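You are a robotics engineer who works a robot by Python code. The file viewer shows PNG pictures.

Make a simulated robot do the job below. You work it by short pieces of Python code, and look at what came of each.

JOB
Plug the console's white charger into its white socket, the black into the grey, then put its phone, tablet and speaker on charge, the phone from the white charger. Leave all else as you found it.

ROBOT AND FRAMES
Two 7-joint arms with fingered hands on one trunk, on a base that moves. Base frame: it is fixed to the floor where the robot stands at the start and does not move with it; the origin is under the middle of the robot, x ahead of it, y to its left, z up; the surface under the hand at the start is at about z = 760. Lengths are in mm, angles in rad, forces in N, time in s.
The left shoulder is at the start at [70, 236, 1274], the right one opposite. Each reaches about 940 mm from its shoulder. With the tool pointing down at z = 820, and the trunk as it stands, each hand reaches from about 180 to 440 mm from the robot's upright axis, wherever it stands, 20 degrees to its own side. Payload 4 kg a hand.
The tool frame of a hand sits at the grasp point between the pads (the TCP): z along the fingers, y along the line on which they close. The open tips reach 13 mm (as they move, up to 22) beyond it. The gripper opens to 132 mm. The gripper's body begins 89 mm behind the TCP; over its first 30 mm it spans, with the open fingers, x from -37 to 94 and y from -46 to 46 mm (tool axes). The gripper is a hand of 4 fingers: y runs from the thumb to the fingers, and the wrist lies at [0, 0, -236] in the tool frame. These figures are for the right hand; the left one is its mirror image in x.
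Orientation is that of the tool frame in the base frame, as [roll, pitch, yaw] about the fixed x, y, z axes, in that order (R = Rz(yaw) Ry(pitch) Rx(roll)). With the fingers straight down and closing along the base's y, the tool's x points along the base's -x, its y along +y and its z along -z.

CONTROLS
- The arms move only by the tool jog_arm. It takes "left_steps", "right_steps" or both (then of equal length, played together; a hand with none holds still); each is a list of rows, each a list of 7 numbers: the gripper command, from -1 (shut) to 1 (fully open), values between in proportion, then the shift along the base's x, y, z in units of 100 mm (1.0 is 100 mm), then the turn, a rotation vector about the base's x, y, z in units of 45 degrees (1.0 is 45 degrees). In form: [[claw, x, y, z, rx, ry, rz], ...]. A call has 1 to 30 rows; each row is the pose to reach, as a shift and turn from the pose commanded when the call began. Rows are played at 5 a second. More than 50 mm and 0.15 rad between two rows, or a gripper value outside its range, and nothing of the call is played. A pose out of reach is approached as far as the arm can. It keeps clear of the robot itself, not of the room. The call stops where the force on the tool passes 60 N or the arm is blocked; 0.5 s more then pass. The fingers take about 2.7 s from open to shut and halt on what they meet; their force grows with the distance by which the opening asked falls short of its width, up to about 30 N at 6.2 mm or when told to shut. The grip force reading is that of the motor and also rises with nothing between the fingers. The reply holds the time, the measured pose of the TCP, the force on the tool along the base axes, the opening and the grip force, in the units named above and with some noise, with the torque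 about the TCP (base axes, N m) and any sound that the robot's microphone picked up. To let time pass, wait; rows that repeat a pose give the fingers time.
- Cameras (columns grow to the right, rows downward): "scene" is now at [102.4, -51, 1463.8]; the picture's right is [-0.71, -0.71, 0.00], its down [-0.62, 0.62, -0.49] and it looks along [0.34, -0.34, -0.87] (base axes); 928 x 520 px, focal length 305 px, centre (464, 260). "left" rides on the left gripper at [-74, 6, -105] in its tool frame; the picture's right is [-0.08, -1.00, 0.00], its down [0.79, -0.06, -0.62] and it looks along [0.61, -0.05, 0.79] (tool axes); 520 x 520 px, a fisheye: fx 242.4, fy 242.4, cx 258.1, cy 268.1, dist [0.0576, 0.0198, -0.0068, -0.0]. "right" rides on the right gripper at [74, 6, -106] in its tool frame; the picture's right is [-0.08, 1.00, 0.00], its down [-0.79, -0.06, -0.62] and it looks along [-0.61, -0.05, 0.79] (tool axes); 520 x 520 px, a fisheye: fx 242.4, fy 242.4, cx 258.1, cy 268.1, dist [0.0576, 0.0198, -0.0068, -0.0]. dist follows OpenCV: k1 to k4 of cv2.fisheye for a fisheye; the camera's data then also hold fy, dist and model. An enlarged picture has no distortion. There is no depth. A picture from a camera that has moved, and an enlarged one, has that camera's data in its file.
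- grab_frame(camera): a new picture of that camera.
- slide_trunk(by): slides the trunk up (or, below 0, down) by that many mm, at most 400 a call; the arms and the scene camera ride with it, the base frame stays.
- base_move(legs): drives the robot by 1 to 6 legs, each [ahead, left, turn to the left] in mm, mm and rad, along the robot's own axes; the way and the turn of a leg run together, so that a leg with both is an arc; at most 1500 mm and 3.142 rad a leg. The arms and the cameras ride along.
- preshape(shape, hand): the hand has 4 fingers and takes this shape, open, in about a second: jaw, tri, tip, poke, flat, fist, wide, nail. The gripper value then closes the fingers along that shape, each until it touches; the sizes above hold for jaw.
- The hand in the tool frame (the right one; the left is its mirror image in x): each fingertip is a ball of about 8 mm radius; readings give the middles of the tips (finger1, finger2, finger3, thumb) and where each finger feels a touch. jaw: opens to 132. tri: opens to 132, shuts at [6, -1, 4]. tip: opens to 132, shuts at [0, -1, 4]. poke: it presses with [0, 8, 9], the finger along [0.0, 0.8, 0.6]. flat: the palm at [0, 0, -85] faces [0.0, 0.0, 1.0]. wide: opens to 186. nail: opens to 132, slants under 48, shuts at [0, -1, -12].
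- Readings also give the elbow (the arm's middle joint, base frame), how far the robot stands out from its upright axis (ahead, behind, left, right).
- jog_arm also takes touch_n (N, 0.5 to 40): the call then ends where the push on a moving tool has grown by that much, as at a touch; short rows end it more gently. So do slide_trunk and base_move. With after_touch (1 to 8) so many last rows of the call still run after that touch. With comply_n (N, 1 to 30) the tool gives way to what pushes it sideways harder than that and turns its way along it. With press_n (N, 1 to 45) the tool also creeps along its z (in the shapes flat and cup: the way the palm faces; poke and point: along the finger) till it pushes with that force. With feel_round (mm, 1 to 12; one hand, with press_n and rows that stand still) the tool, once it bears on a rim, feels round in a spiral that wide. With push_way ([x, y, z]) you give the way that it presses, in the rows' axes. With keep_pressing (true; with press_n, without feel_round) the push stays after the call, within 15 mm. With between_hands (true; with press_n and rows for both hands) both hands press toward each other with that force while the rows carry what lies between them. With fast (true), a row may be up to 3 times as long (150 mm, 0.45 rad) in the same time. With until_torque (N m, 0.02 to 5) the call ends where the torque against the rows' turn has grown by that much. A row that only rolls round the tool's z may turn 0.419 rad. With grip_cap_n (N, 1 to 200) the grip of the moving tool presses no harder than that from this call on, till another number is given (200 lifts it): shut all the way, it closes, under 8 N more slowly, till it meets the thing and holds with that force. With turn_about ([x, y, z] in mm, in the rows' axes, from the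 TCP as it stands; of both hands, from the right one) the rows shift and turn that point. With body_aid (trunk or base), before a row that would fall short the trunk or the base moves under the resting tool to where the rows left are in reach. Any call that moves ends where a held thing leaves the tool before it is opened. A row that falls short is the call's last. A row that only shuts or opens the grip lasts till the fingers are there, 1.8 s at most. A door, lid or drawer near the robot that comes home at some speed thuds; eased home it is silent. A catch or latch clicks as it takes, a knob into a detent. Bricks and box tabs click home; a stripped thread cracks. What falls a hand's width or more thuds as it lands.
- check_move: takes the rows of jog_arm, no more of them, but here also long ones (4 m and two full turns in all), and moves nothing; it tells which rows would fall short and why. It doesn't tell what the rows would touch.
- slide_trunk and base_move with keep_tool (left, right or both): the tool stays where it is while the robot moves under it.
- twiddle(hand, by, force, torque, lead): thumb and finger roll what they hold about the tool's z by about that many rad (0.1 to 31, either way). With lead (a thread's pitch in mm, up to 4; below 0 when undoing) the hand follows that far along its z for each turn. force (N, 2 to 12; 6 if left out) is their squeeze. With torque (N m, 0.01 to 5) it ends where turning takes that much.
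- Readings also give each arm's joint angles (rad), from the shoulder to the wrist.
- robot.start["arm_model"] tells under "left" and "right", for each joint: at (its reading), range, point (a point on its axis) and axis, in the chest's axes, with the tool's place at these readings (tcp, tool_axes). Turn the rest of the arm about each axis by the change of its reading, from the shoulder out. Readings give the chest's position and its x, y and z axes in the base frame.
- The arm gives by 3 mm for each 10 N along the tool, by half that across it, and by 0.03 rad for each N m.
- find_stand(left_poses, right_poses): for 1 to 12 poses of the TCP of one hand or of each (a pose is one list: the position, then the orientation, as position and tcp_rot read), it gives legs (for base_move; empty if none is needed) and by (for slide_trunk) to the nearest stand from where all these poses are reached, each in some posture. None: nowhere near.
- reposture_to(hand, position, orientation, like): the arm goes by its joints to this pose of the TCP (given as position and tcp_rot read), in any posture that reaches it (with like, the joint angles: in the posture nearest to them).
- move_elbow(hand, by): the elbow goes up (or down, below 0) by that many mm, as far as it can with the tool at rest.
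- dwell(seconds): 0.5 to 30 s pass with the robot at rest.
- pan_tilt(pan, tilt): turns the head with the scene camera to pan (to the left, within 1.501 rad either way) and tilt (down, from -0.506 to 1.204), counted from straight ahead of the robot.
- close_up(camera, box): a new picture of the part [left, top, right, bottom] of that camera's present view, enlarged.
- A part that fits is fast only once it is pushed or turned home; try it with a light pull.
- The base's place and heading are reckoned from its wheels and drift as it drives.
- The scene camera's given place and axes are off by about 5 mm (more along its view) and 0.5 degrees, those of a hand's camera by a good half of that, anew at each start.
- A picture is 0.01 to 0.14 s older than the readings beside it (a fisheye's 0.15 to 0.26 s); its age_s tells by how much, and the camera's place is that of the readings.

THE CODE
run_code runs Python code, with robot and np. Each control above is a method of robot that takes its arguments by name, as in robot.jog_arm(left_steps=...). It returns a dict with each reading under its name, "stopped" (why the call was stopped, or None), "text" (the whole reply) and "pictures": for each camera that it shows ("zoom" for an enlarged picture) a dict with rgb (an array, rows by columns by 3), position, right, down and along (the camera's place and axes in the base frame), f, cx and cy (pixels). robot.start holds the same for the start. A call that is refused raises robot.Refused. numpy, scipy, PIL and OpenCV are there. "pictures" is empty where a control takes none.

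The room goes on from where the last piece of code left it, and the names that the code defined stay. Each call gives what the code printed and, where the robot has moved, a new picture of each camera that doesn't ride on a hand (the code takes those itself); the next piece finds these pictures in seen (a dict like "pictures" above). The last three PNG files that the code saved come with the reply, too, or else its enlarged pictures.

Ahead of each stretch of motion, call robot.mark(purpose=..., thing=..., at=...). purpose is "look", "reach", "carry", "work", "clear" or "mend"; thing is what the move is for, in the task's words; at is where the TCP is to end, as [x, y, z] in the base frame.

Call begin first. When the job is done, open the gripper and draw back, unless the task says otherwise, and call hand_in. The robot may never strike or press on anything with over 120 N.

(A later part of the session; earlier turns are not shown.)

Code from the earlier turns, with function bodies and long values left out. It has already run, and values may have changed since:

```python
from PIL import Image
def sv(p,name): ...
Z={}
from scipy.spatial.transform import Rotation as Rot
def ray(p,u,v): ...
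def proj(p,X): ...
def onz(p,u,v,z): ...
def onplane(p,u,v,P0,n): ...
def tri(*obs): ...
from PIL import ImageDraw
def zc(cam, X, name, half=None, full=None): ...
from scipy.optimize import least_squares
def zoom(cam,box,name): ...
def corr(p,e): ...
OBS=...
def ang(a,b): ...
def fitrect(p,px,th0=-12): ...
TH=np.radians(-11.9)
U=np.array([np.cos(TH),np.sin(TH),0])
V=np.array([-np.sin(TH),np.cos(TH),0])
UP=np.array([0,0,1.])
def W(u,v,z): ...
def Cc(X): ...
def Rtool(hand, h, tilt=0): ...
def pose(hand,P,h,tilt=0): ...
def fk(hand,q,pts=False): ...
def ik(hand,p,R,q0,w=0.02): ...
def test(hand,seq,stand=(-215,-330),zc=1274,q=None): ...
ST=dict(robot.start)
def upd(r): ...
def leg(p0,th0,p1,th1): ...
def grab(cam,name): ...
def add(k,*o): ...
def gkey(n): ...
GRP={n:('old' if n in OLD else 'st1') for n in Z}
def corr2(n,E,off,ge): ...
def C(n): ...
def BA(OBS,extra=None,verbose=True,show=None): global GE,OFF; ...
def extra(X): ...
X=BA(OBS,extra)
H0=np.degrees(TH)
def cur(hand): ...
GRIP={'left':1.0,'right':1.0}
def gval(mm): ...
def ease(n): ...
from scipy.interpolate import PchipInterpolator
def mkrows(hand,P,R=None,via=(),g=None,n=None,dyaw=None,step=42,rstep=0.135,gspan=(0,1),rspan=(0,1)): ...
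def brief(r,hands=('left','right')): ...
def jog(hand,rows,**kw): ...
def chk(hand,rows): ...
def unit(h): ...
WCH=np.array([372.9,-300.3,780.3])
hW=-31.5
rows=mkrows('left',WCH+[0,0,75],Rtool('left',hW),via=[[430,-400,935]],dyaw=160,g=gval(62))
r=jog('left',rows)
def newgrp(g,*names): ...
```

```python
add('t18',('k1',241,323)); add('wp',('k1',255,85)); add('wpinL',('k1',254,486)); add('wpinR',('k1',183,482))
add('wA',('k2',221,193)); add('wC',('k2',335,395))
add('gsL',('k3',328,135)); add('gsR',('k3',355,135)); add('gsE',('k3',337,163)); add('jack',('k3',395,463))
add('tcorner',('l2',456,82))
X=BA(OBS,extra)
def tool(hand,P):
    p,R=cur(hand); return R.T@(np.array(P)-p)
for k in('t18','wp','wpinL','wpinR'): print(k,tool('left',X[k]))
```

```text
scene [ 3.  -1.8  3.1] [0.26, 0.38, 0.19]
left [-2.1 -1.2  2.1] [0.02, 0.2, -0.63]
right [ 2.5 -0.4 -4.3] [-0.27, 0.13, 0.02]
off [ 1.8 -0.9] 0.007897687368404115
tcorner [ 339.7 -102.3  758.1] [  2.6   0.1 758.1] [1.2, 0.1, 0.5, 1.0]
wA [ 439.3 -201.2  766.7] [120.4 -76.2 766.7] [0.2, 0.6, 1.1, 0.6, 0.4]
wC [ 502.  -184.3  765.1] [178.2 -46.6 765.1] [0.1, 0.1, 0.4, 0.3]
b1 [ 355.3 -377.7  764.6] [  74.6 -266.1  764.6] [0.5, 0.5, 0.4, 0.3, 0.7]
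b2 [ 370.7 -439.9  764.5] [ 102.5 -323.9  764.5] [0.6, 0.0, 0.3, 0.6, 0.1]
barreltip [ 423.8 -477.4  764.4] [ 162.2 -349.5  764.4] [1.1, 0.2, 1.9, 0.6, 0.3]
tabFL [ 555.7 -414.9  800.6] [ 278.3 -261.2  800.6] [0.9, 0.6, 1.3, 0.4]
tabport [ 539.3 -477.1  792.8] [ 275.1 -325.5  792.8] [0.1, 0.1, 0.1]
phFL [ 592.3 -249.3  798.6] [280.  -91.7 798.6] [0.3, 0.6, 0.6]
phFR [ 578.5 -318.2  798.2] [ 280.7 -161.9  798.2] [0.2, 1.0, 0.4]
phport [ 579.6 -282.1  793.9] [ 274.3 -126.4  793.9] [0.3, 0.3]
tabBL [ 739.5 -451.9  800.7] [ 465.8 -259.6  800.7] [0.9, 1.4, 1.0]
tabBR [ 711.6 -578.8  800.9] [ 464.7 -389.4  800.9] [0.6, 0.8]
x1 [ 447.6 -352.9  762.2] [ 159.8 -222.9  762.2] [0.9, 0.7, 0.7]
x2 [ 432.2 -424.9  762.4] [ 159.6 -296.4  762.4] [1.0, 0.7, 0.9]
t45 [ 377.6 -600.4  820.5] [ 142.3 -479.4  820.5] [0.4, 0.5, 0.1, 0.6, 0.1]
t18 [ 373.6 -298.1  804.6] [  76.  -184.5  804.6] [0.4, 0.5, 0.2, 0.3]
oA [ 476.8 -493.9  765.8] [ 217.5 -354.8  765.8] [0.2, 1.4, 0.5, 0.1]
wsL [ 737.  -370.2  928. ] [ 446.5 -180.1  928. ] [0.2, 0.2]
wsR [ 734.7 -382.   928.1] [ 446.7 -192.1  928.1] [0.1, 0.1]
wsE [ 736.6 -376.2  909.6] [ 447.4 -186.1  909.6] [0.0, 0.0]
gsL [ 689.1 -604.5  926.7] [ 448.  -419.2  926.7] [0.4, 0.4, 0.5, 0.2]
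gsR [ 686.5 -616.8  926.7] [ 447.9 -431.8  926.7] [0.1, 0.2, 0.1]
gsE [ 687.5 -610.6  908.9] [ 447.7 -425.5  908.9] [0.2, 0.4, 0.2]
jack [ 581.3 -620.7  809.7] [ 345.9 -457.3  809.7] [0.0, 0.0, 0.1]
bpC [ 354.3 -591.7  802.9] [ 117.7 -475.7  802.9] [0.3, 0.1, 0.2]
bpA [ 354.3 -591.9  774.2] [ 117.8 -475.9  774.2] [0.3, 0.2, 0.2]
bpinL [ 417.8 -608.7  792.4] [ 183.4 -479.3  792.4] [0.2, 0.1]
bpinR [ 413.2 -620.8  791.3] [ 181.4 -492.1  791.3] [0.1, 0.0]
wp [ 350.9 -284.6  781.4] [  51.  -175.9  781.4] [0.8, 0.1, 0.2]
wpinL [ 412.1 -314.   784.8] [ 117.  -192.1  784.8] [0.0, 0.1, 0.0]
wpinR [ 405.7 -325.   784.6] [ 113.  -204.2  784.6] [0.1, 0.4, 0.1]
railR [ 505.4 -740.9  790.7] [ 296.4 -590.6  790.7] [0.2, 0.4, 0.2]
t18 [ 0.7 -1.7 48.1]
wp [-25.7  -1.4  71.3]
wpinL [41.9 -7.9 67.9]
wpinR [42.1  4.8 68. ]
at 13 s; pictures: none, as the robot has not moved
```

```python
ZT=758.5
pm=(X['wpinL']+X['wpinR'])/2; hW=ang(X['wp'],pm); print(hW,np.linalg.norm((pm-X['wp'])[:2]))
d=unit(hW); side=unit(hW+90)
cen=X['wp']+26*d
tgt=cen+3*d-1.0*side; tgt[2]=786.3
rows=mkrows('left',tgt,Rtool('left',hW),g=gval(44),n=5)
r=jog('left',rows)
rows=[[-1,0,0,0,0,0,0]]*2
r=jog('left',rows)
grab('left','l3'); zoom('left',[175,170,345,340],'m1'); newgrp('v3','l3','m1')
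```

```text
-31.087591947224073 67.7192658536487
t 14.2 stopped: None
left pos [ 377.2 -299.9  786.9] uvz [  80.  -185.5  786.9] rot [-3.141, 0.002, -0.548] F(uvz) [-0.1  0.1  0.2] T [0.0, -0.02, 0.02] open 44.2 gf 0.0 
  q [1.443, 0.534, -2.121, 2.218, -1.121, -0.449, 1.264] tips [[-22.4, 30.0, 5.3], [-0.6, 30.2, 4.8], [23.7, 103.5, -11.7], [0.1, -30.7, 2.3]]
  base [42.4, -374.8, -0.198] chest [47.4, -376.5, 1273.8]
   left joints allow a turn about the tool's z of : [4.363, -1.745]
t 15.9 stopped: None
left pos [ 377.4 -299.7  786.9] uvz [  80.1 -185.3  786.9] rot [-3.141, 0.0, -0.548] F(uvz) [-1.8 -0.4 -0.1] T [-0.03, 0.0, 0.0] open 25.2 gf 30.2 
  q [1.445, 0.536, -2.121, 2.218, -1.121, -0.449, 1.262] tips [[-22.8, 18.3, 3.8], [0.5, 19.7, 5.1], [23.7, 97.5, -6.5], [0.4, -19.3, 2.0]]
  base [42.4, -374.8, -0.198] chest [47.5, -376.5, 1273.8]
   left_mean force : [0.05, -0.11, 0.13]
   left_touch : [[-21.5, 13.6, 3.7], [1.1, 15.1, 5.0], None, [-2.1, -12.6, 1.9]]
   right_mean force : [0.02, 0.13, 0.28]
   left joints allow a turn about the tool's z of : [4.363, -1.745]
m1 2.82 times; it has an f, cx and cy of its own (520, 520, 3)
at 16 s; pictures: scene, l3.png, m1.png
```

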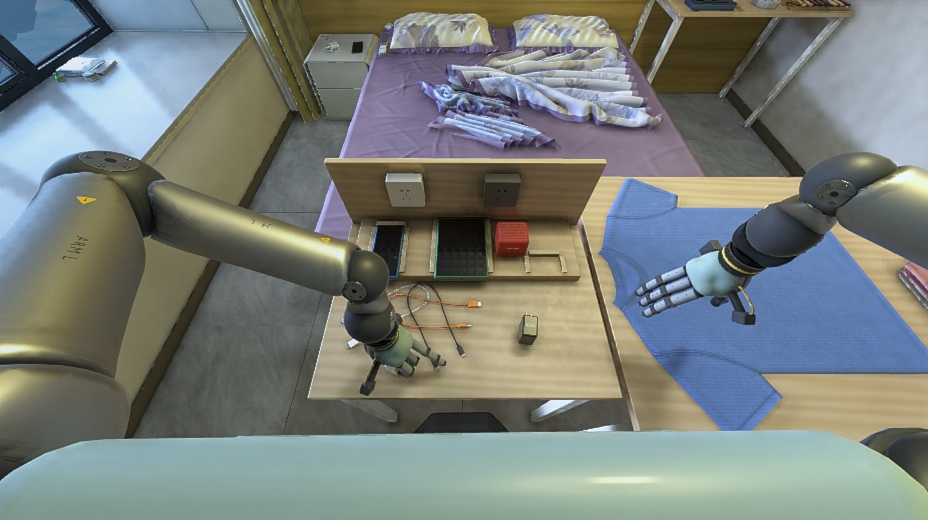

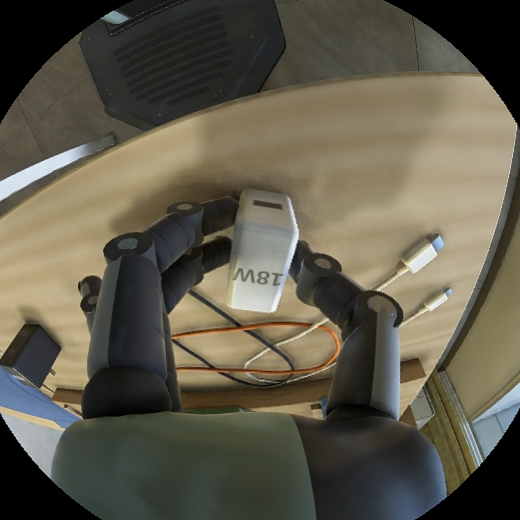

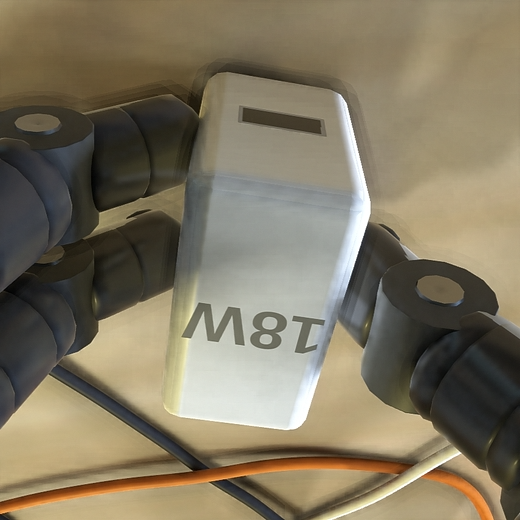

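```python
WS=(X['wsL']+X['wsR'])/2; print(Cc(WS))
tgt=WS-U*(39+27); tgt[2]+=5
robot.mark(purpose='carry',thing='white charger',at=list(map(float,WS-U*23+[0,0,5])))
p0,_=cur('left')
rows=mkrows('left',tgt,Rtool('left',H0+3),via=[p0+[3,-1,30],W(200,-186,900)])
r=jog('left',rows)
grab('left','l4'); zoom('left',[175,180,345,350],'m2'); zoom('left',[215,275,305,365],'m3'); zoom('scene',[340,160,495,247],'m4'); newgrp('v4','l4','m2','m3','m4')
```

```text
[ 446.6 -186.1  928.1]
t 18.8 stopped: None
left pos [ 671.6 -362.3  932.6] uvz [ 380.9 -185.8  932.6] rot [3.14, -0.005, -0.155] F(uvz) [-0.5 -0.3 -0.2] T [0.0, 0.01, 0.03] open 24.7 gf 29.8 
  q [1.775, 0.332, -2.026, 1.344, -1.227, 0.269, 1.059] tips [[-22.8, 18.3, 3.8], [0.5, 19.7, 5.1], [23.4, 87.1, -0.3], [0.4, -19.3, 2.0]]
  base [42.4, -374.8, -0.198] chest [47.9, -376.9, 1273.4]
   left_touch : [[-22.3, 12.1, 4.2], [0.9, 14.7, 5.2], None, [-1.1, -13.2, 1.8]]
   left joints allow a turn about the tool's z of : [4.363, -1.92]
m2 2.85 times; it has an f, cx and cy of its own (520, 520, 3)
m3 5.45 times; it has an f, cx and cy of its own (520, 520, 3)
m4 5.98 times; it has an f, cx and cy of its own (520, 928, 3)
at 19 s; pictures: scene, m2.png, m3.png, m4.png
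```

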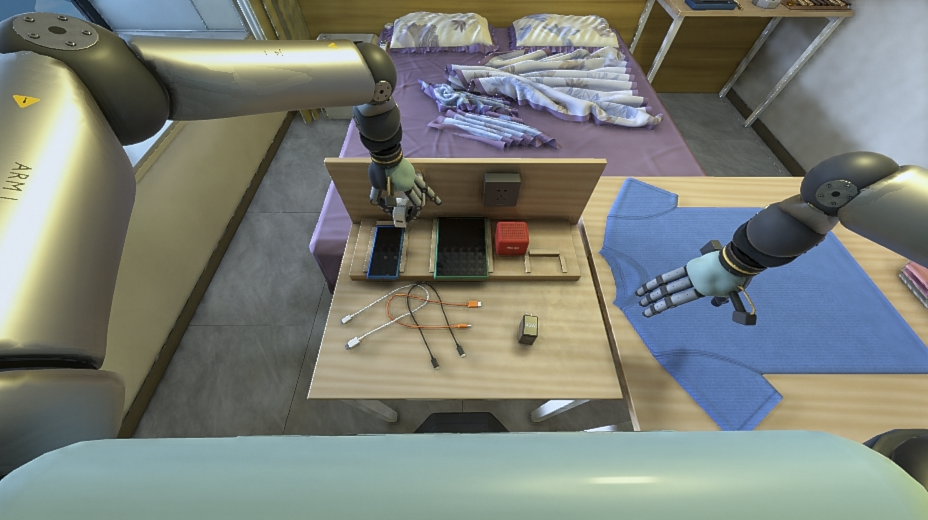

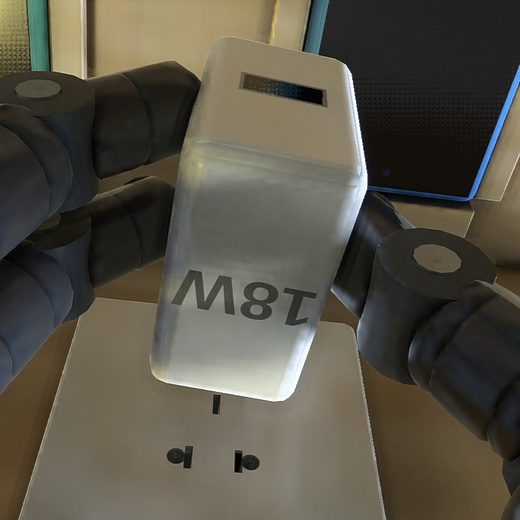

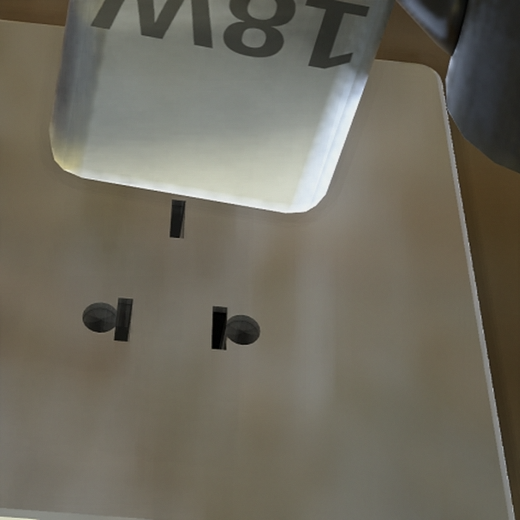

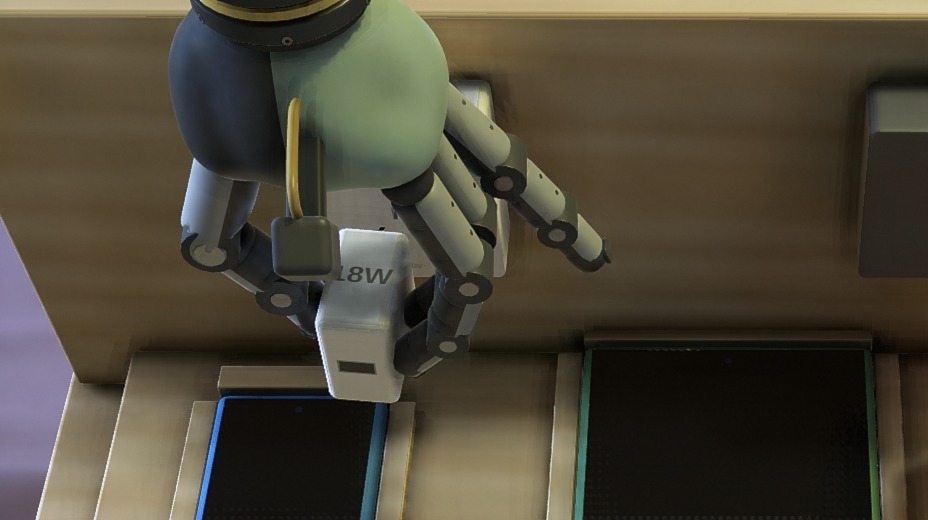

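```python
from scipy.spatial import ConvexHull
from scipy.ndimage import map_coordinates, gaussian_filter
def projN(p,Xs):
    d=np.asarray(Xs,float)-p['position']; c=np.stack([d@p['right'],d@p['down'],d@p['along']],-1)
    if p.get('model')=='fisheye': return np.array([proj(p,x) for x in Xs])
    return np.stack([p['cx']+p['f']*c[:,0]/c[:,2],p['cy']+p['f']*c[:,1]/c[:,2]],-1)
_s=np.array([[np.cos(a)*np.cos(b),np.sin(a)*np.cos(b),np.sin(b)] for a in np.linspace(0,np.pi/2,4) for b in np.linspace(0,np.pi/2,4)])
_sg=np.array([[i,j,k] for i in(1,-1) for j in(1,-1) for k in(1,-1)])
def rbox(h,r,c=(0,0,0)): return (_sg[:,None,:]*((np.array(h)-r)+r*_s)[None]).reshape(-1,3)+c
def hulld(p,Pw,px):
    q=projN(p,Pw); H=ConvexHull(q); return (np.array(px,float)@H.equations[:,:2].T+H.equations[:,2]).max(1)
def xf(T,P): return np.asarray(P,float)@T[1].T+T[0]
def overlay(name,polys=(),pts=(),out=None,scale=1,box=None):
    p=C(name); im=Image.fromarray(np.asarray(p['rgb']).astype('uint8')); b=box or (0,0,im.width,im.height)
    im=im.crop(b); im=im.resize((int(im.width*scale),int(im.height*scale)),Image.LANCZOS); d=ImageDraw.Draw(im)
    tf=lambda q:(q+0.5-np.array(b[:2]))*scale
    for Pw in polys:
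        q=tf(projN(p,Pw)); H=ConvexHull(q); v=[tuple(q[i]) for i in H.vertices]; d.line(v+[v[0]],fill=(255,0,255),width=1)
    for Pw in pts:
        u,v=tf(proj(p,Pw)); d.line([u-4,v,u+4,v],fill=(0,255,0)); d.line([u,v-4,u,v+4],fill=(0,255,0))
    im.save(out or name+'_o.png')
def crop(name,box,scale,out=None,grid=10,gain=1.0):
    a=np.clip(np.asarray(Z[name]['rgb']).astype(float)*gain,0,255).astype('uint8')
    im=Image.fromarray(a).crop(box); im=im.resize((im.width*scale,im.height*scale),Image.BICUBIC); d=ImageDraw.Draw(im)
    for x in range(-(-box[0]//grid)*grid,box[2],grid):
        X_=(x+.5-box[0])*scale; d.line([X_,0,X_,6],fill=(255,0,0)); 
        if x%(grid*2)==0: d.text((X_-8,7),str(x),fill=(255,0,0))
    for y in range(-(-box[1]//grid)*grid,box[3],grid):
        Y_=(y+.5-box[1])*scale; d.line([0,Y_,6,Y_],fill=(255,0,0)); 
        if y%(grid*2)==0: d.text((8,Y_-5),str(y),fill=(255,0,0))
    im.save(out or name+'_c.png')
add('wsL',('m3',219,328)); add('wsR',('m3',123.5,320)); add('wsE',('m3',177,219))
X=BA(OBS,extra,show=['wsL','wsR','wsE','wp','t18','wpinL','wpinR','gsL','gsR'])
# white charger model from its pose on the table
pm=(X['wpinL']+X['wpinR'])/2; hW=ang(X['wp'],pm)
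T0=(X['wp']+26*unit(hW),Rot.from_euler('z',hW,degrees=True).as_matrix())
k1=C('k1')
sil=[(152,200),(146,320),(141,430),(200,463),(280,468),(330,370),(345,265),(357,185),(347,110),(338,78),(300,55),(250,52),(190,48),(160,100)]
def f(x):
    T=(T0[0]+[x[0],x[1],0],Rot.from_euler('z',hW+x[2],degrees=True).as_matrix())
    return np.r_[hulld(k1,xf(T,rbox([26,x[3],23],x[4])),sil),x[0]*2,x[1]*2]
s=least_squares(f,[0,0,0,13,3]); print(s.x,s.fun)
x=s.x; T0=(T0[0]+[x[0],x[1],0],Rot.from_euler('z',hW+x[2],degrees=True).as_matrix()); WBOX=rbox([26,x[3],23],x[4])
loc=lambda T,P:T[1].T@(P-T[0])
fk1={'h8a':(259,335),'h8b':(259,310),'Wo':(160,342),'Wv1':(183,294),'Wv2':(215,296),'one':(321,304)}
WF={k:loc(T0,onz(k1,*v,T0[0][2]+23)) for k,v in fk1.items()}
for k,v in {'p1':(211,75),'p2':(302,84),'p3':(302,95),'p4':(210,87)}.items(): WF[k]=loc(T0,onplane(k1,*v,xf(T0,[-26,0,0]),T0[1][:,0]))
for k in WF: print(k,WF[k])
print([loc(T0,X[k]) for k in('wpinL','wpinR')])
crop('m2',(140,20,380,410),2); crop('m4',(300,215,430,415),4)
```

```text
scene [ 4.4 -1.4 -0.9] [0.35, 0.4, 0.5]
left [-0.5 -1.5  1.5] [0.05, 0.09, -0.39]
right [-0.6 -1.6 -5.8] [-0.36, -0.01, 0.19]
off [3.4 1.9] -0.06265706709359493
wsL [ 739.7 -372.2  929.1] [ 449.5 -181.5  929.1] [0.1, 0.5, 0.1]
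wsR [ 737.2 -384.4  929.1] [ 449.6 -193.9  929.1] [0.3, 0.3, 0.2]
wsE [ 739.4 -378.5  910.4] [ 450.6 -187.7  910.4] [0.2, 0.2, 0.1]
wp [ 351.8 -283.7  780. ] [  51.8 -174.8  780. ] [0.8, 0.1, 0.2]
t18 [ 374.5 -297.5  803.6] [  76.8 -183.7  803.6] [0.5, 0.5, 0.3, 0.2]
wpinL [ 413.3 -313.7  783.5] [ 118.2 -191.6  783.5] [0.0, 0.1, 0.0]
wpinR [ 406.8 -324.7  783.3] [ 114.1 -203.7  783.3] [0.1, 0.3, 0.1]
gsL [ 689.8 -607.7  927.4] [ 449.3 -422.3  927.4] [0.4, 0.5, 0.4, 0.2]
gsR [ 687.  -620.   927.4] [ 449.1 -434.9  927.4] [0.2, 0.1, 0.1]
[ 0.5 -0.2  0.4 14.   3. ] [-0.8  0.3  0.8  0.2  0.   0.7 -0.1 -0.2 -0.1 -0.3  1.  -0.1 -1.  -0.2  1.1 -0.4]
h8a [ 1.8  2.6 23. ]
h8b [-2.2  2.2 23. ]
Wo [  4.  -11.8  23. ]
Wv1 [-3.8 -8.9 23. ]
Wv2 [-3.8 -4.3 23. ]
one [-3.8 10.9 23. ]
p1 [-26.   -6.6  -5.6]
p2 [-26.    7.1  -4.7]
p3 [-26.    6.8   0.8]
p4 [-26.   -6.7   0.5]
[array([41.7,  6. ,  3.5]), array([41.7, -6.8,  3.3])]
at 19 s; pictures: m2_c.png, m4_c.png
```

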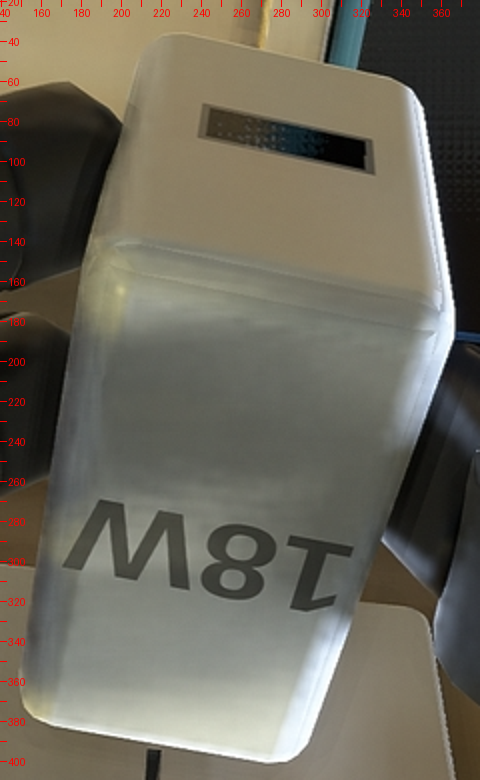

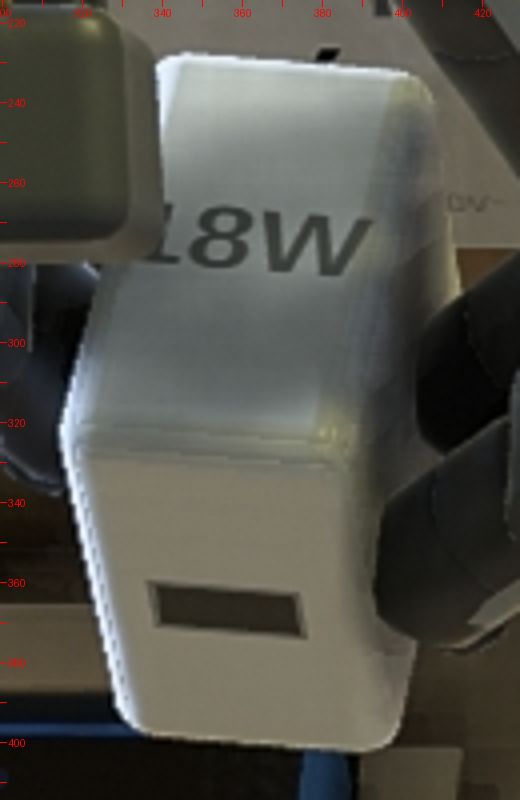

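```python
rr=grab('right','r4'); GRP['r4']='v4'
WS=(X['wsL']+X['wsR'])/2
u,v=proj(C('r4'),WS-U*20); print(u,v)
try:
    zoom('right',[int(min(u-12,496)),int(v-12),int(min(u+12,520)),int(v+12)],'m5'); GRP['m5']='v4'
except Exception as e: print(e)
SIL={'k1':sil,
'h2':[(385,332),(368,370),(440,275),(462,283),(487,355),(465,408),(375,424),(410,444)],
'e6':[(60,248),(110,184),(175,149),(215,155),(275,192),(270,235),(180,330),(60,325),(110,358)],
'm2':[(200,85),(188,128),(176,200),(162,290),(152,355),(180,384),(260,398),(300,378),(314,330),(337,262),(362,198),(363,150),(354,90),(320,55),(240,39)],
'm4':[(355,228.3),(390,231.5),(321,298),(318,345),(325,380),(345,399),(380,401.5),(402,383)]}
FT={'k1':dict(fk1,po1=(206,73),po2=(306,83),po3=(307,96),po4=(205,87)),
'm2':{'h8a':(261.5,307),'h8b':(263.5,291),'Wo':(170.5,303),'Wv1':(195,270),'Wv2':(228,275),'one':(316,292),'po1':(241,71),'po2':(325.5,88),'po3':(327,107),'po4':(239,88)},
'm4':{'h8a':(356.5,269.5),'h8b':(355.5,277),'Wo':(393,269),'Wv1':(383,283),'Wv2':(371,282.5),'po1':(375.5,374),'po2':(338,371),'po3':(336,359),'po4':(374.5,362.5)}}
tn=['h8a','h8b','Wo','Wv1','Wv2','one']
pc,Rc=cur('left')
def mkT(x,T): return (T[0]+x[:3],Rot.from_rotvec(x[3:6]).as_matrix()@T[1])
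T1i=(pc+Rc@np.array([-3,0,5.]),Rot.from_euler('z',H0-4,degrees=True).as_matrix())
PC={n:C(n) for n in SIL}
def f(x,det=False):
    Ta=mkT(np.r_[x[:3],0,0,x[3]],T0); Tb=mkT(x[4:10],T1i); h=x[10:13]; rr=x[13]; pw,ph,pz=x[14:17]
    F={k:np.r_[x[17+2*i:19+2*i],h[2]] for i,k in enumerate(tn)}
    F.update(po1=[-h[0],-pw,pz-ph],po2=[-h[0],pw,pz-ph],po3=[-h[0],pw,pz+ph],po4=[-h[0],-pw,pz+ph])
    sh=x[29:32]; r=[]; D={}
    for n in SIL:
        T=Tb if n[0]=='m' else Ta
        if n=='m4': T=(T[0]+sh,T[1])
        if n=='h2': T=(T[0]+x[32:35],T[1])
        if n=='e6': T=(T[0]+x[35:38],T[1])
        a=hulld(PC[n],xf(T,rbox(h,rr)),SIL[n]); b=[proj(PC[n],xf(T,F[k]))-v for k,v in FT.get(n,{}).items()]
        r+=list(a)+list(np.ravel(b)); D[n]=(a,np.ravel(b))
    r+=list(x[29:38]/0.8)+[pz/0.5]
    return (Ta,Tb,h,rr,D) if det else np.array(r)
x0=np.r_[np.zeros(10),26,14,23,3,7.5,3,0,np.concatenate([WF[k][:2] for k in tn]),np.zeros(9)]
s=least_squares(f,x0,loss='soft_l1',f_scale=1.5,x_scale=np.r_[1,1,1,.02,1,1,1,.02,.02,.02,np.ones(28)]); Ta,Tb,hWc,rWc,D=f(s.x,True)
print('dims',hWc*2,rWc,s.x[14:17],s.x[29:38]); print(D)
print('table pose',Ta[0],[loc(Ta,X[k]) for k in('wpinL','wpinR')])
print('now',Cc(Tb[0]),'rpy',Rot.from_matrix(Tb[1]).as_euler('xyz',degrees=True),'in tool',tool('left',Tb[0]))
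tip=xf(Tb,[hWc[0]+16,0,0]); print('tip',Cc(tip),'holes',Cc(WS))
```

```text
561.5608240872416 360.8946615371849
m5 6.54 times; it has an f, cx and cy of its own (520, 520, 3)
dims [53.  28.2 45.9] 4.410219143956509 [ 7.4  3.4 -0.6] [-0.1  0.2 -0.  -0.3 -0.7 -0.1  0.9  0.2 -1.2]
{'k1': (array([-0.8,  0.1,  0.4,  0.7,  0.4,  1.2,  0.2, -0.1,  0.7,  0.4,  0.4, -0.7, -0.9,  0.2]), array([ 0.6, -0.3,  0.6,  0.6, -0.7,  0.2, -0.7,  0.1,  1. , -0.1, -0.1,  0. ,  0.3,  1. , -0.5, -0.8,  1.2,  0.3,  0.8,  0.9])), 'h2': (array([ 1.2,  0.4, -0.1, -0.3,  0.4,  1.5, -0.8,  0.2]), array([], dtype=float64)), 'e6': (array([-0.2, -0.3, -0.8,  0.3, -1.2, -0.1, -0.3, -1.2, -0.7]), array([], dtype=float64)), 'm2': (array([-0.1,  0.3, -1.1, -0.4,  0.1,  0.3,  0.7,  0.7, -1.9, -2.7, -0.3,  0.1,  0.1, -0. , -1. ]), array([-2. ,  0.6, -1.6, -0.7,  1.1, -0.5,  0.5, -0. , -3. , -0.1,  0.1, -0. ,  0.5,  0.5,  0.6,  1.1,  0.4, -0.3, -0.2,  0.4])), 'm4': (array([-0.1, -0.8, -0.5,  1.3,  2. ,  0.7,  0.7,  0.2]), array([-2.1,  0.8, -1.8,  0.6,  0.2, -0.5, -0.7, -0.1, -1.3, -0.3,  1.5,  0.4,  0.7,  0.7,  0.2,  0.9,  0.4,  0.2]))}
table pose [ 374.5 -297.3  780.4] [array([41.7,  6.1,  3.2]), array([41.9, -6.7,  3. ])]
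now [ 377.8 -187.5  926.8] rpy [  2.6   1.  -15.1] in tool [-3.2  1.4  5.7]
tip [ 420.2 -189.9  926.1] holes [ 449.6 -187.7  929.1]
at 19 s; pictures: r4.png, m5.png
```

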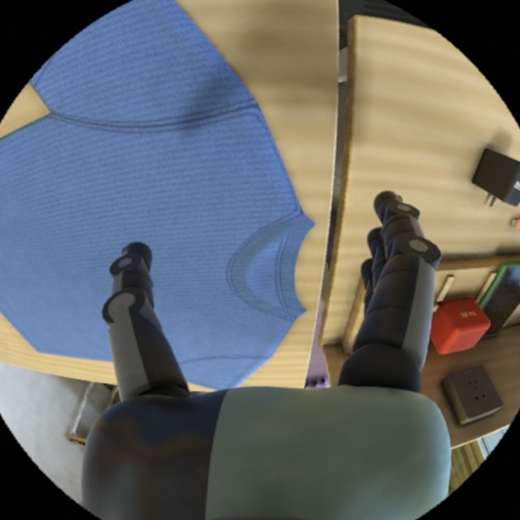

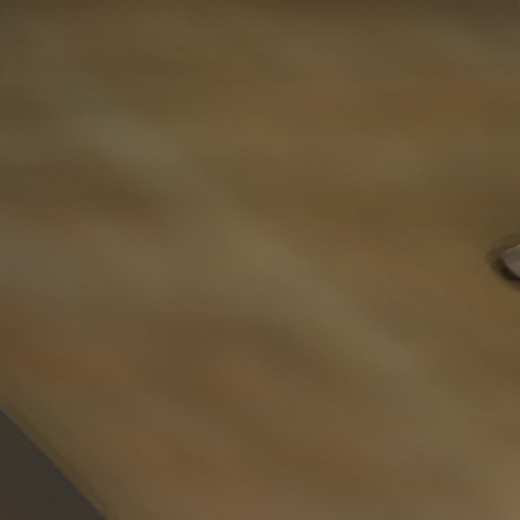

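```python
RC=Rot.from_euler('z',TH).as_matrix()
def align(hand,T,tiploc,target,Rgoal=RC):
    # TCP pose that puts the held thing (pose T) square, with its point tiploc at target
    p,R=cur(hand); dR=Rgoal@T[1].T; tip=xf(T,tiploc)
    return np.array(target)+dR@(p-tip),dR@R
pc,Rc=cur('left'); Tin=(Rc.T@(Tb[0]-pc),Rc.T@Tb[1])
def held(hand,Tin): p,R=cur(hand); return (p+R@Tin[0],R@Tin[1])
P,R=align('left',Tb,[hWc[0]+15.5,0,0],WS-U*5)
r=jog('left',mkrows('left',P,R,n=4))
T=held('left',Tin); print('tip',Cc(xf(T,[hWc[0]+15.5,0,0])),Rot.from_matrix(T[1]).as_euler('xyz',degrees=True))
zoom('left',[175,200,345,370],'n1'); zoom('scene',[340,150,495,237],'n2'); newgrp('v5','n1','n2')
sq=lambda c:[c+V*a+UP*b for a in(-43,43) for b in(-43,43)]
overlay('n1',[xf(T,rbox(hWc,rWc)),sq(WS-UP*14)],[X['wsL'],X['wsR'],xf(T,[42,6.3,0]),xf(T,[42,-6.3,0])],scale=2)
overlay('n2',[xf(T,rbox(hWc,rWc)),sq(WS-UP*14)],[X['wsL'],X['wsR']],scale=2,box=(200,100,600,450))
```

```text
t 19.9 stopped: None
left pos [ 694.4 -366.8  934.7] uvz [ 404.1 -185.6  934.7] rot [3.093, -0.014, -0.097] F(uvz) [-0.3 -0.5 -1.8] T [0.04, -0.02, 0.02] open 24.8 gf 29.9 
  q [1.758, 0.326, -2.014, 1.253, -1.204, 0.297, 1.047] tips [[-22.8, 18.3, 3.8], [0.5, 19.7, 5.1], [23.4, 87.1, -0.3], [0.4, -19.3, 2.0]]
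  base [42.4, -374.8, -0.198] chest [48.2, -377.1, 1273.4]
   left_touch : [[-22.2, 12.1, 3.5], [0.5, 14.6, 4.9], None, [-0.8, -13.1, 2.6]]
   left joints allow a turn about the tool's z of : [4.363, -2.094]
tip [ 443.2 -187.6  928.9] [ -0.    0.1 -11.9]
n1 2.81 times; it has an f, cx and cy of its own (520, 520, 3)
n2 5.98 times; it has an f, cx and cy of its own (520, 928, 3)
at 20 s; pictures: scene, n2.png, n1_o.png, n2_o.png
```

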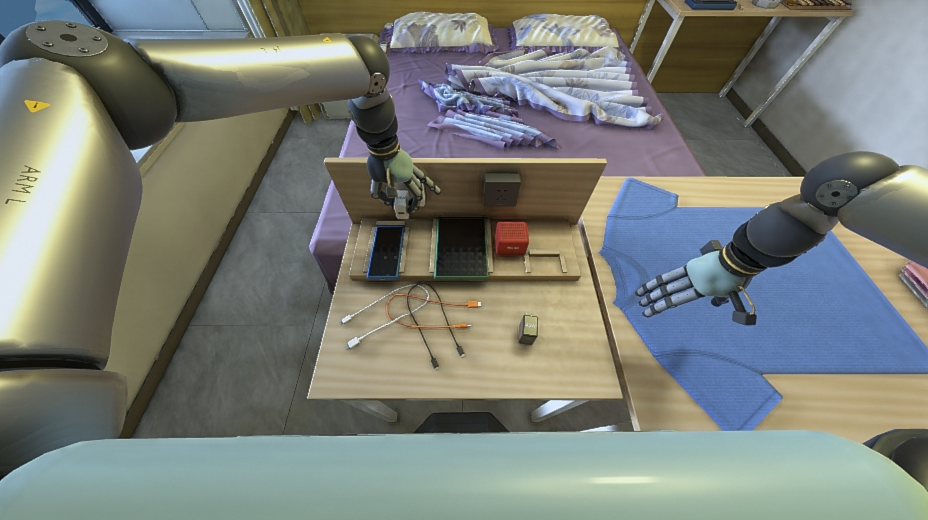

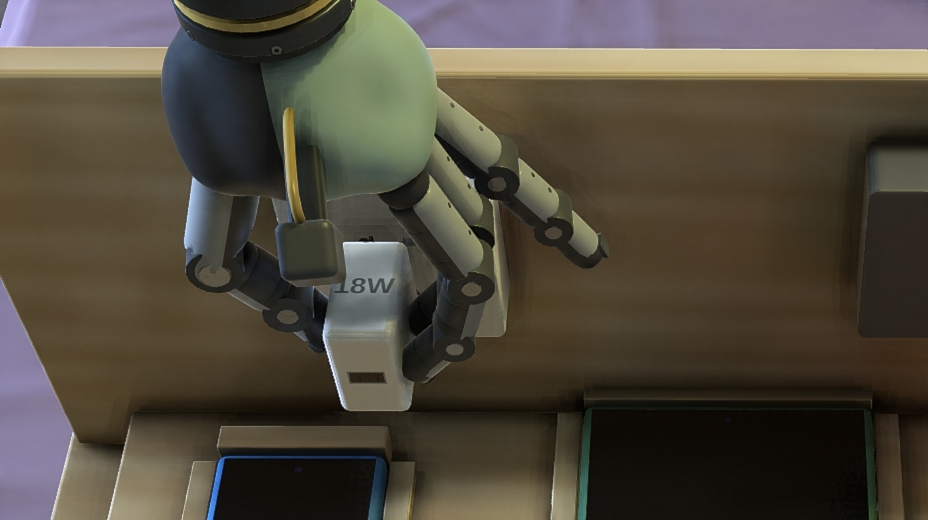

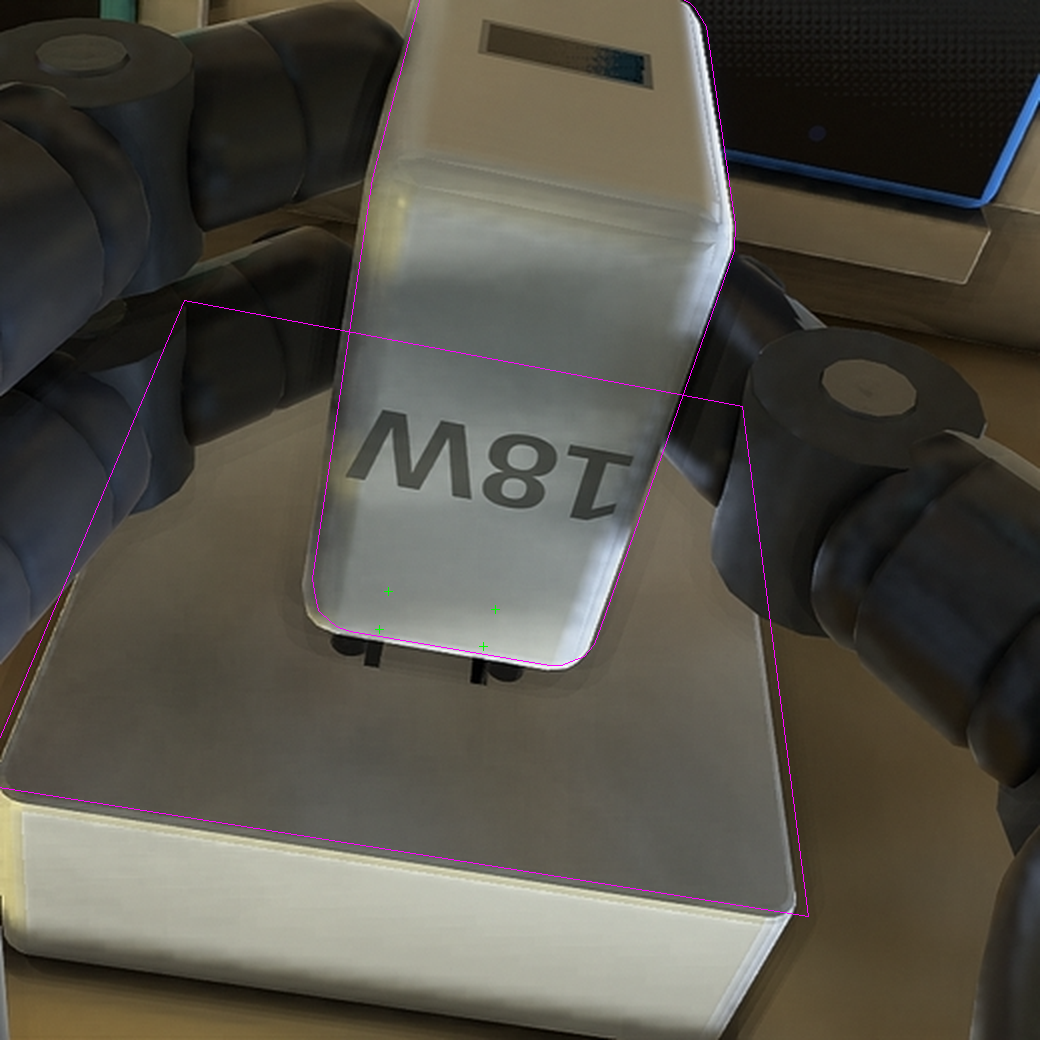

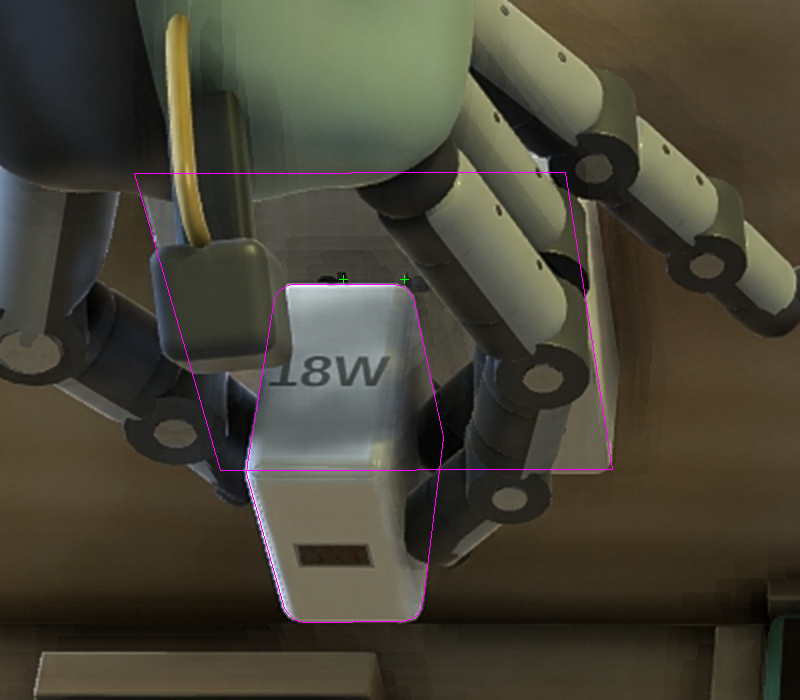

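```python
robot.mark(purpose='work',thing='white charger into white socket',at=list(map(float,cur('left')[0]+U*22)))
r=jog('left',[[-1,0,0,0,0,0,0]]*12,press_n=28,feel_round=3,push_way=list(map(float,U)))
T=held('left',Tin); print('front face',Cc(xf(T,[hWc[0],0,0])))
zoom('left',[175,200,345,370],'n3'); zoom('scene',[340,150,495,237],'n4'); newgrp('v6','n3','n4')
```

```text
t 37.8 stopped: stopped in row 12 (left hand): it sank and bears again, or is held from two sides; the commanded pose is now the measured one
left pos [ 717.5 -371.6  933.2] uvz [ 427.7 -185.5  933.2] rot [3.114, 0.028, -0.08] F(uvz) [-8.4  0.7  3. ] T [-0.05, -0.04, 0.12] open 23.5 gf 30.0 
  q [1.717, 0.206, -2.037, 0.988, -1.267, 0.396, 0.925] tips [[-23.3, 16.1, 4.9], [0.5, 19.7, 5.1], [23.4, 87.1, -0.3], [-0.1, -19.0, 2.9]]
  base [42.8, -374.8, -0.198] chest [46.7, -377.6, 1272.3]
   left_mean force : [-4.97, 0.89, -0.28]
   left_touch : [[-21.7, 12.4, 4.4], [0.6, 15.1, 3.6], None, [-0.8, -12.8, 3.1]]
   right_mean force : [0.03, 0.01, -0.02]
   left joints allow a turn about the tool's z of : [4.189, -2.094]
   the left tool went since the first touch : [16.2, -3.5, -1.8]
   heard : snap
   stopped in row 12 (left hand) : it sank and bears again, or is held from two sides; the commanded pose is now the measured one
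front face [ 451.  -187.   926.4]
n3 2.81 times; it has an f, cx and cy of its own (520, 520, 3)
n4 5.98 times; it has an f, cx and cy of its own (520, 928, 3)
at 38 s; pictures: scene, n3.png, n4.png
```

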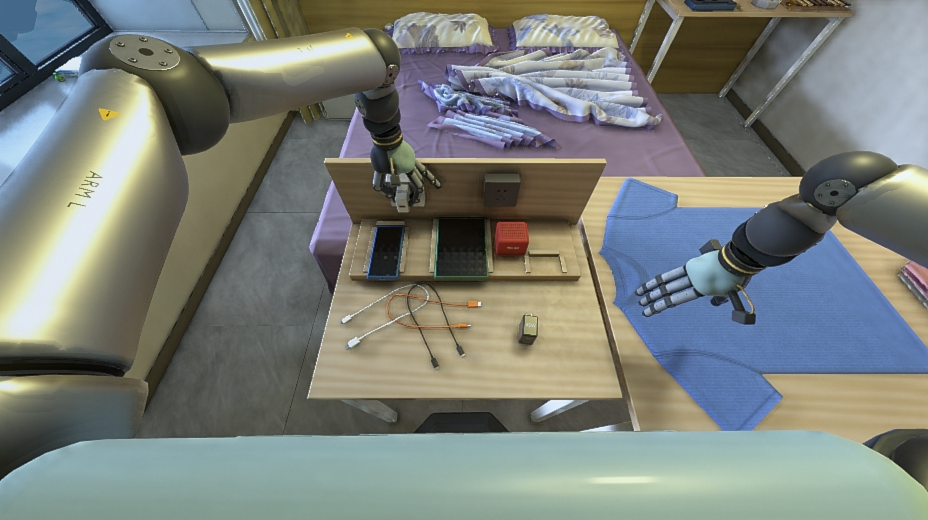

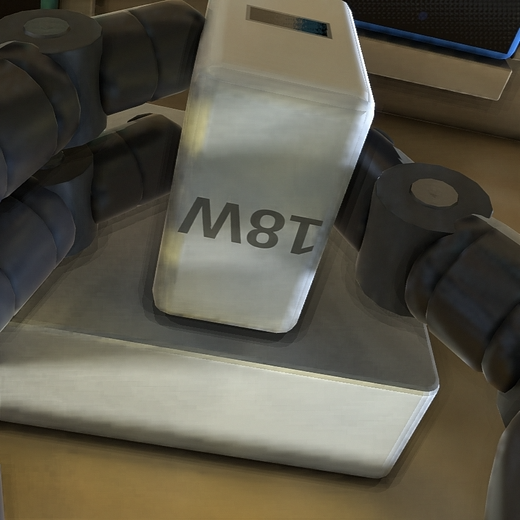

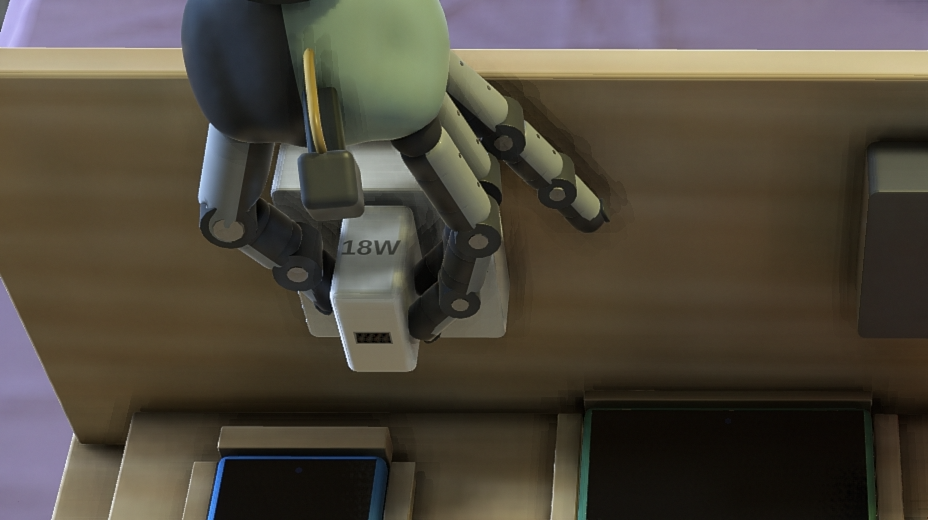

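```python
TW=(WS-U*hWc[0],RC)
overlay('n3',[xf(TW,rbox(hWc,rWc)),sq(WS-UP*14)],[xf(TW,[-hWc[0],0,0])],scale=2)
overlay('n4',[xf(TW,rbox(hWc,rWc)),sq(WS-UP*14)],[xf(TW,[-hWc[0],0,0])],scale=3,box=(260,130,530,390))
```

```text
at 38 s; pictures: n3_o.png, n4_o.png
```

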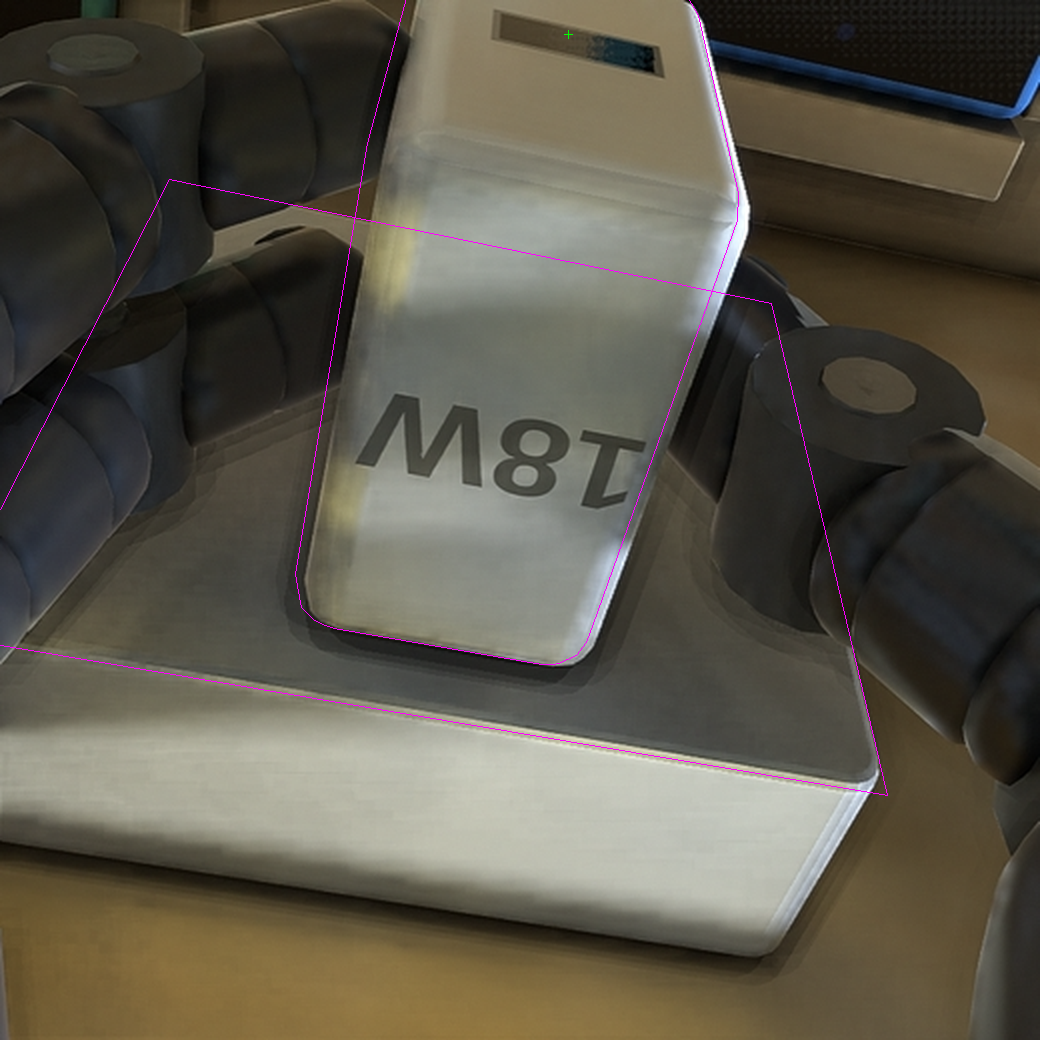

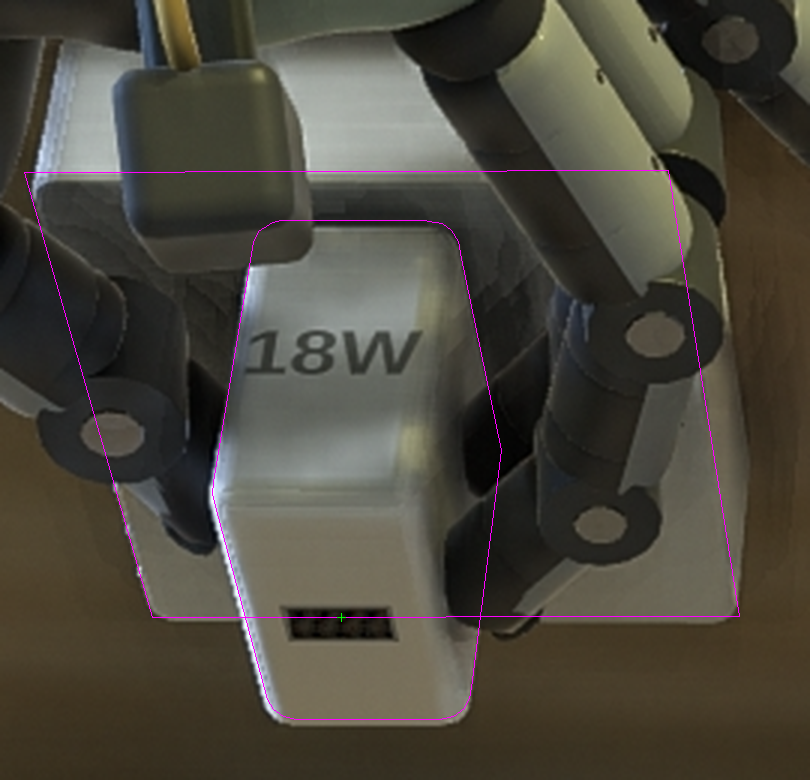

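```python
def both(lr,rr_,**kw):
    n=max(len(lr),len(rr_)); lr=lr+[lr[-1]]*(n-len(lr)); rr_=rr_+[rr_[-1]]*(n-len(rr_))
    r=upd(robot.jog_arm(left_steps=lr,right_steps=rr_,**kw)); GRIP['left']=lr[-1][0]; GRIP['right']=rr_[-1][0]; brief(r); return r
pm=(X['bpinL']+X['bpinR'])/2; bp=(X['bpC']+X['bpA'])/2; hB=ang(bp,pm); print(hB,np.linalg.norm((pm-bp)[:2]),bp)
BCH=bp+25*unit(hB)
pl,_=cur('left')
GRIP['left']=gval(60)
lrows=[[gval(40),0,0,0,0,0,0],[gval(60),0,0,0,0,0,0]]+mkrows('left',W(280,-70,1000),Rtool('left',H0-65),via=[pl-U*40+UP*15,W(330,-140,985)],rspan=(0.2,1),n=15)
rrows=mkrows('right',BCH+[0,0,80],Rtool('right',hB),g=gval(66),n=15)
print(robot.check_move(left_steps=lrows,right_steps=rrows+[rrows[-1]]*2)['text'])
robot.mark(purpose='reach',thing='black charger',at=list(map(float,BCH+[0,0,5])))
r=upd(robot.preshape(shape='tri',hand='right'))
r=both(lrows,rrows)
grab('right','r5'); grab('left','l5'); zoom('right',[205,150,325,270],'o1'); newgrp('v7','r5','l5','o1')
```

```text
-20.770406418130456 65.73321569572944 [ 353.5 -593.1  787.3]
every row is in reach
left fingertips at the last pose, as now bent (base frame): [[577.0, -210.0, 994.0], [579.0, -233.0, 994.0], [519.0, -270.0, 1000.0], [617.0, -224.0, 996.0]]
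right fingertips at the last pose, as now bent (base frame): [[380.0, -523.0, 863.0], [401.0, -531.0, 863.0], [423.0, -539.0, 863.0], [349.0, -670.0, 865.0]]
t 44.1 stopped: None
left pos [ 598.1 -228.5  997.9] uvz [281.4 -70.1 997.9] rot [3.134, -0.007, -1.346] F(uvz) [-0.   0.1  0.4] T [-0.02, 0.01, -0.02] open 59.2 gf 0.1 
  q [2.101, 0.73, -2.197, 1.88, -1.204, 0.298, -0.065] tips [[-23.5, 37.0, 5.2], [0.5, 38.0, 5.5], [23.5, 101.2, -9.7], [0.1, -39.8, 2.4]]
right pos [ 375.2 -600.3  868. ] uvz [ 140.  -479.9  868. ] rot [-3.138, 0.0, 2.783] F(uvz) [-0.6 -0.  -0.2] T [0.03, -0.03, -0.01] open 64.6 gf 0.0 
  q [1.637, 0.641, -1.991, 2.246, -1.239, -0.192, 1.723] tips [[22.9, 40.2, 5.4], [-0.6, 40.0, 4.7], [-23.2, 98.3, -7.9], [-1.1, -41.5, 2.3]]
  base [42.4, -374.8, -0.198] chest [47.5, -375.5, 1272.6]
   left joints allow a turn about the tool's z of : [2.967, -3.142]
   right joints allow a turn about the tool's z of : [1.222, -4.712]
o1 3.96 times; it has an f, cx and cy of its own (520, 520, 3)
at 44 s; pictures: scene, r5.png, l5.png, o1.png
```

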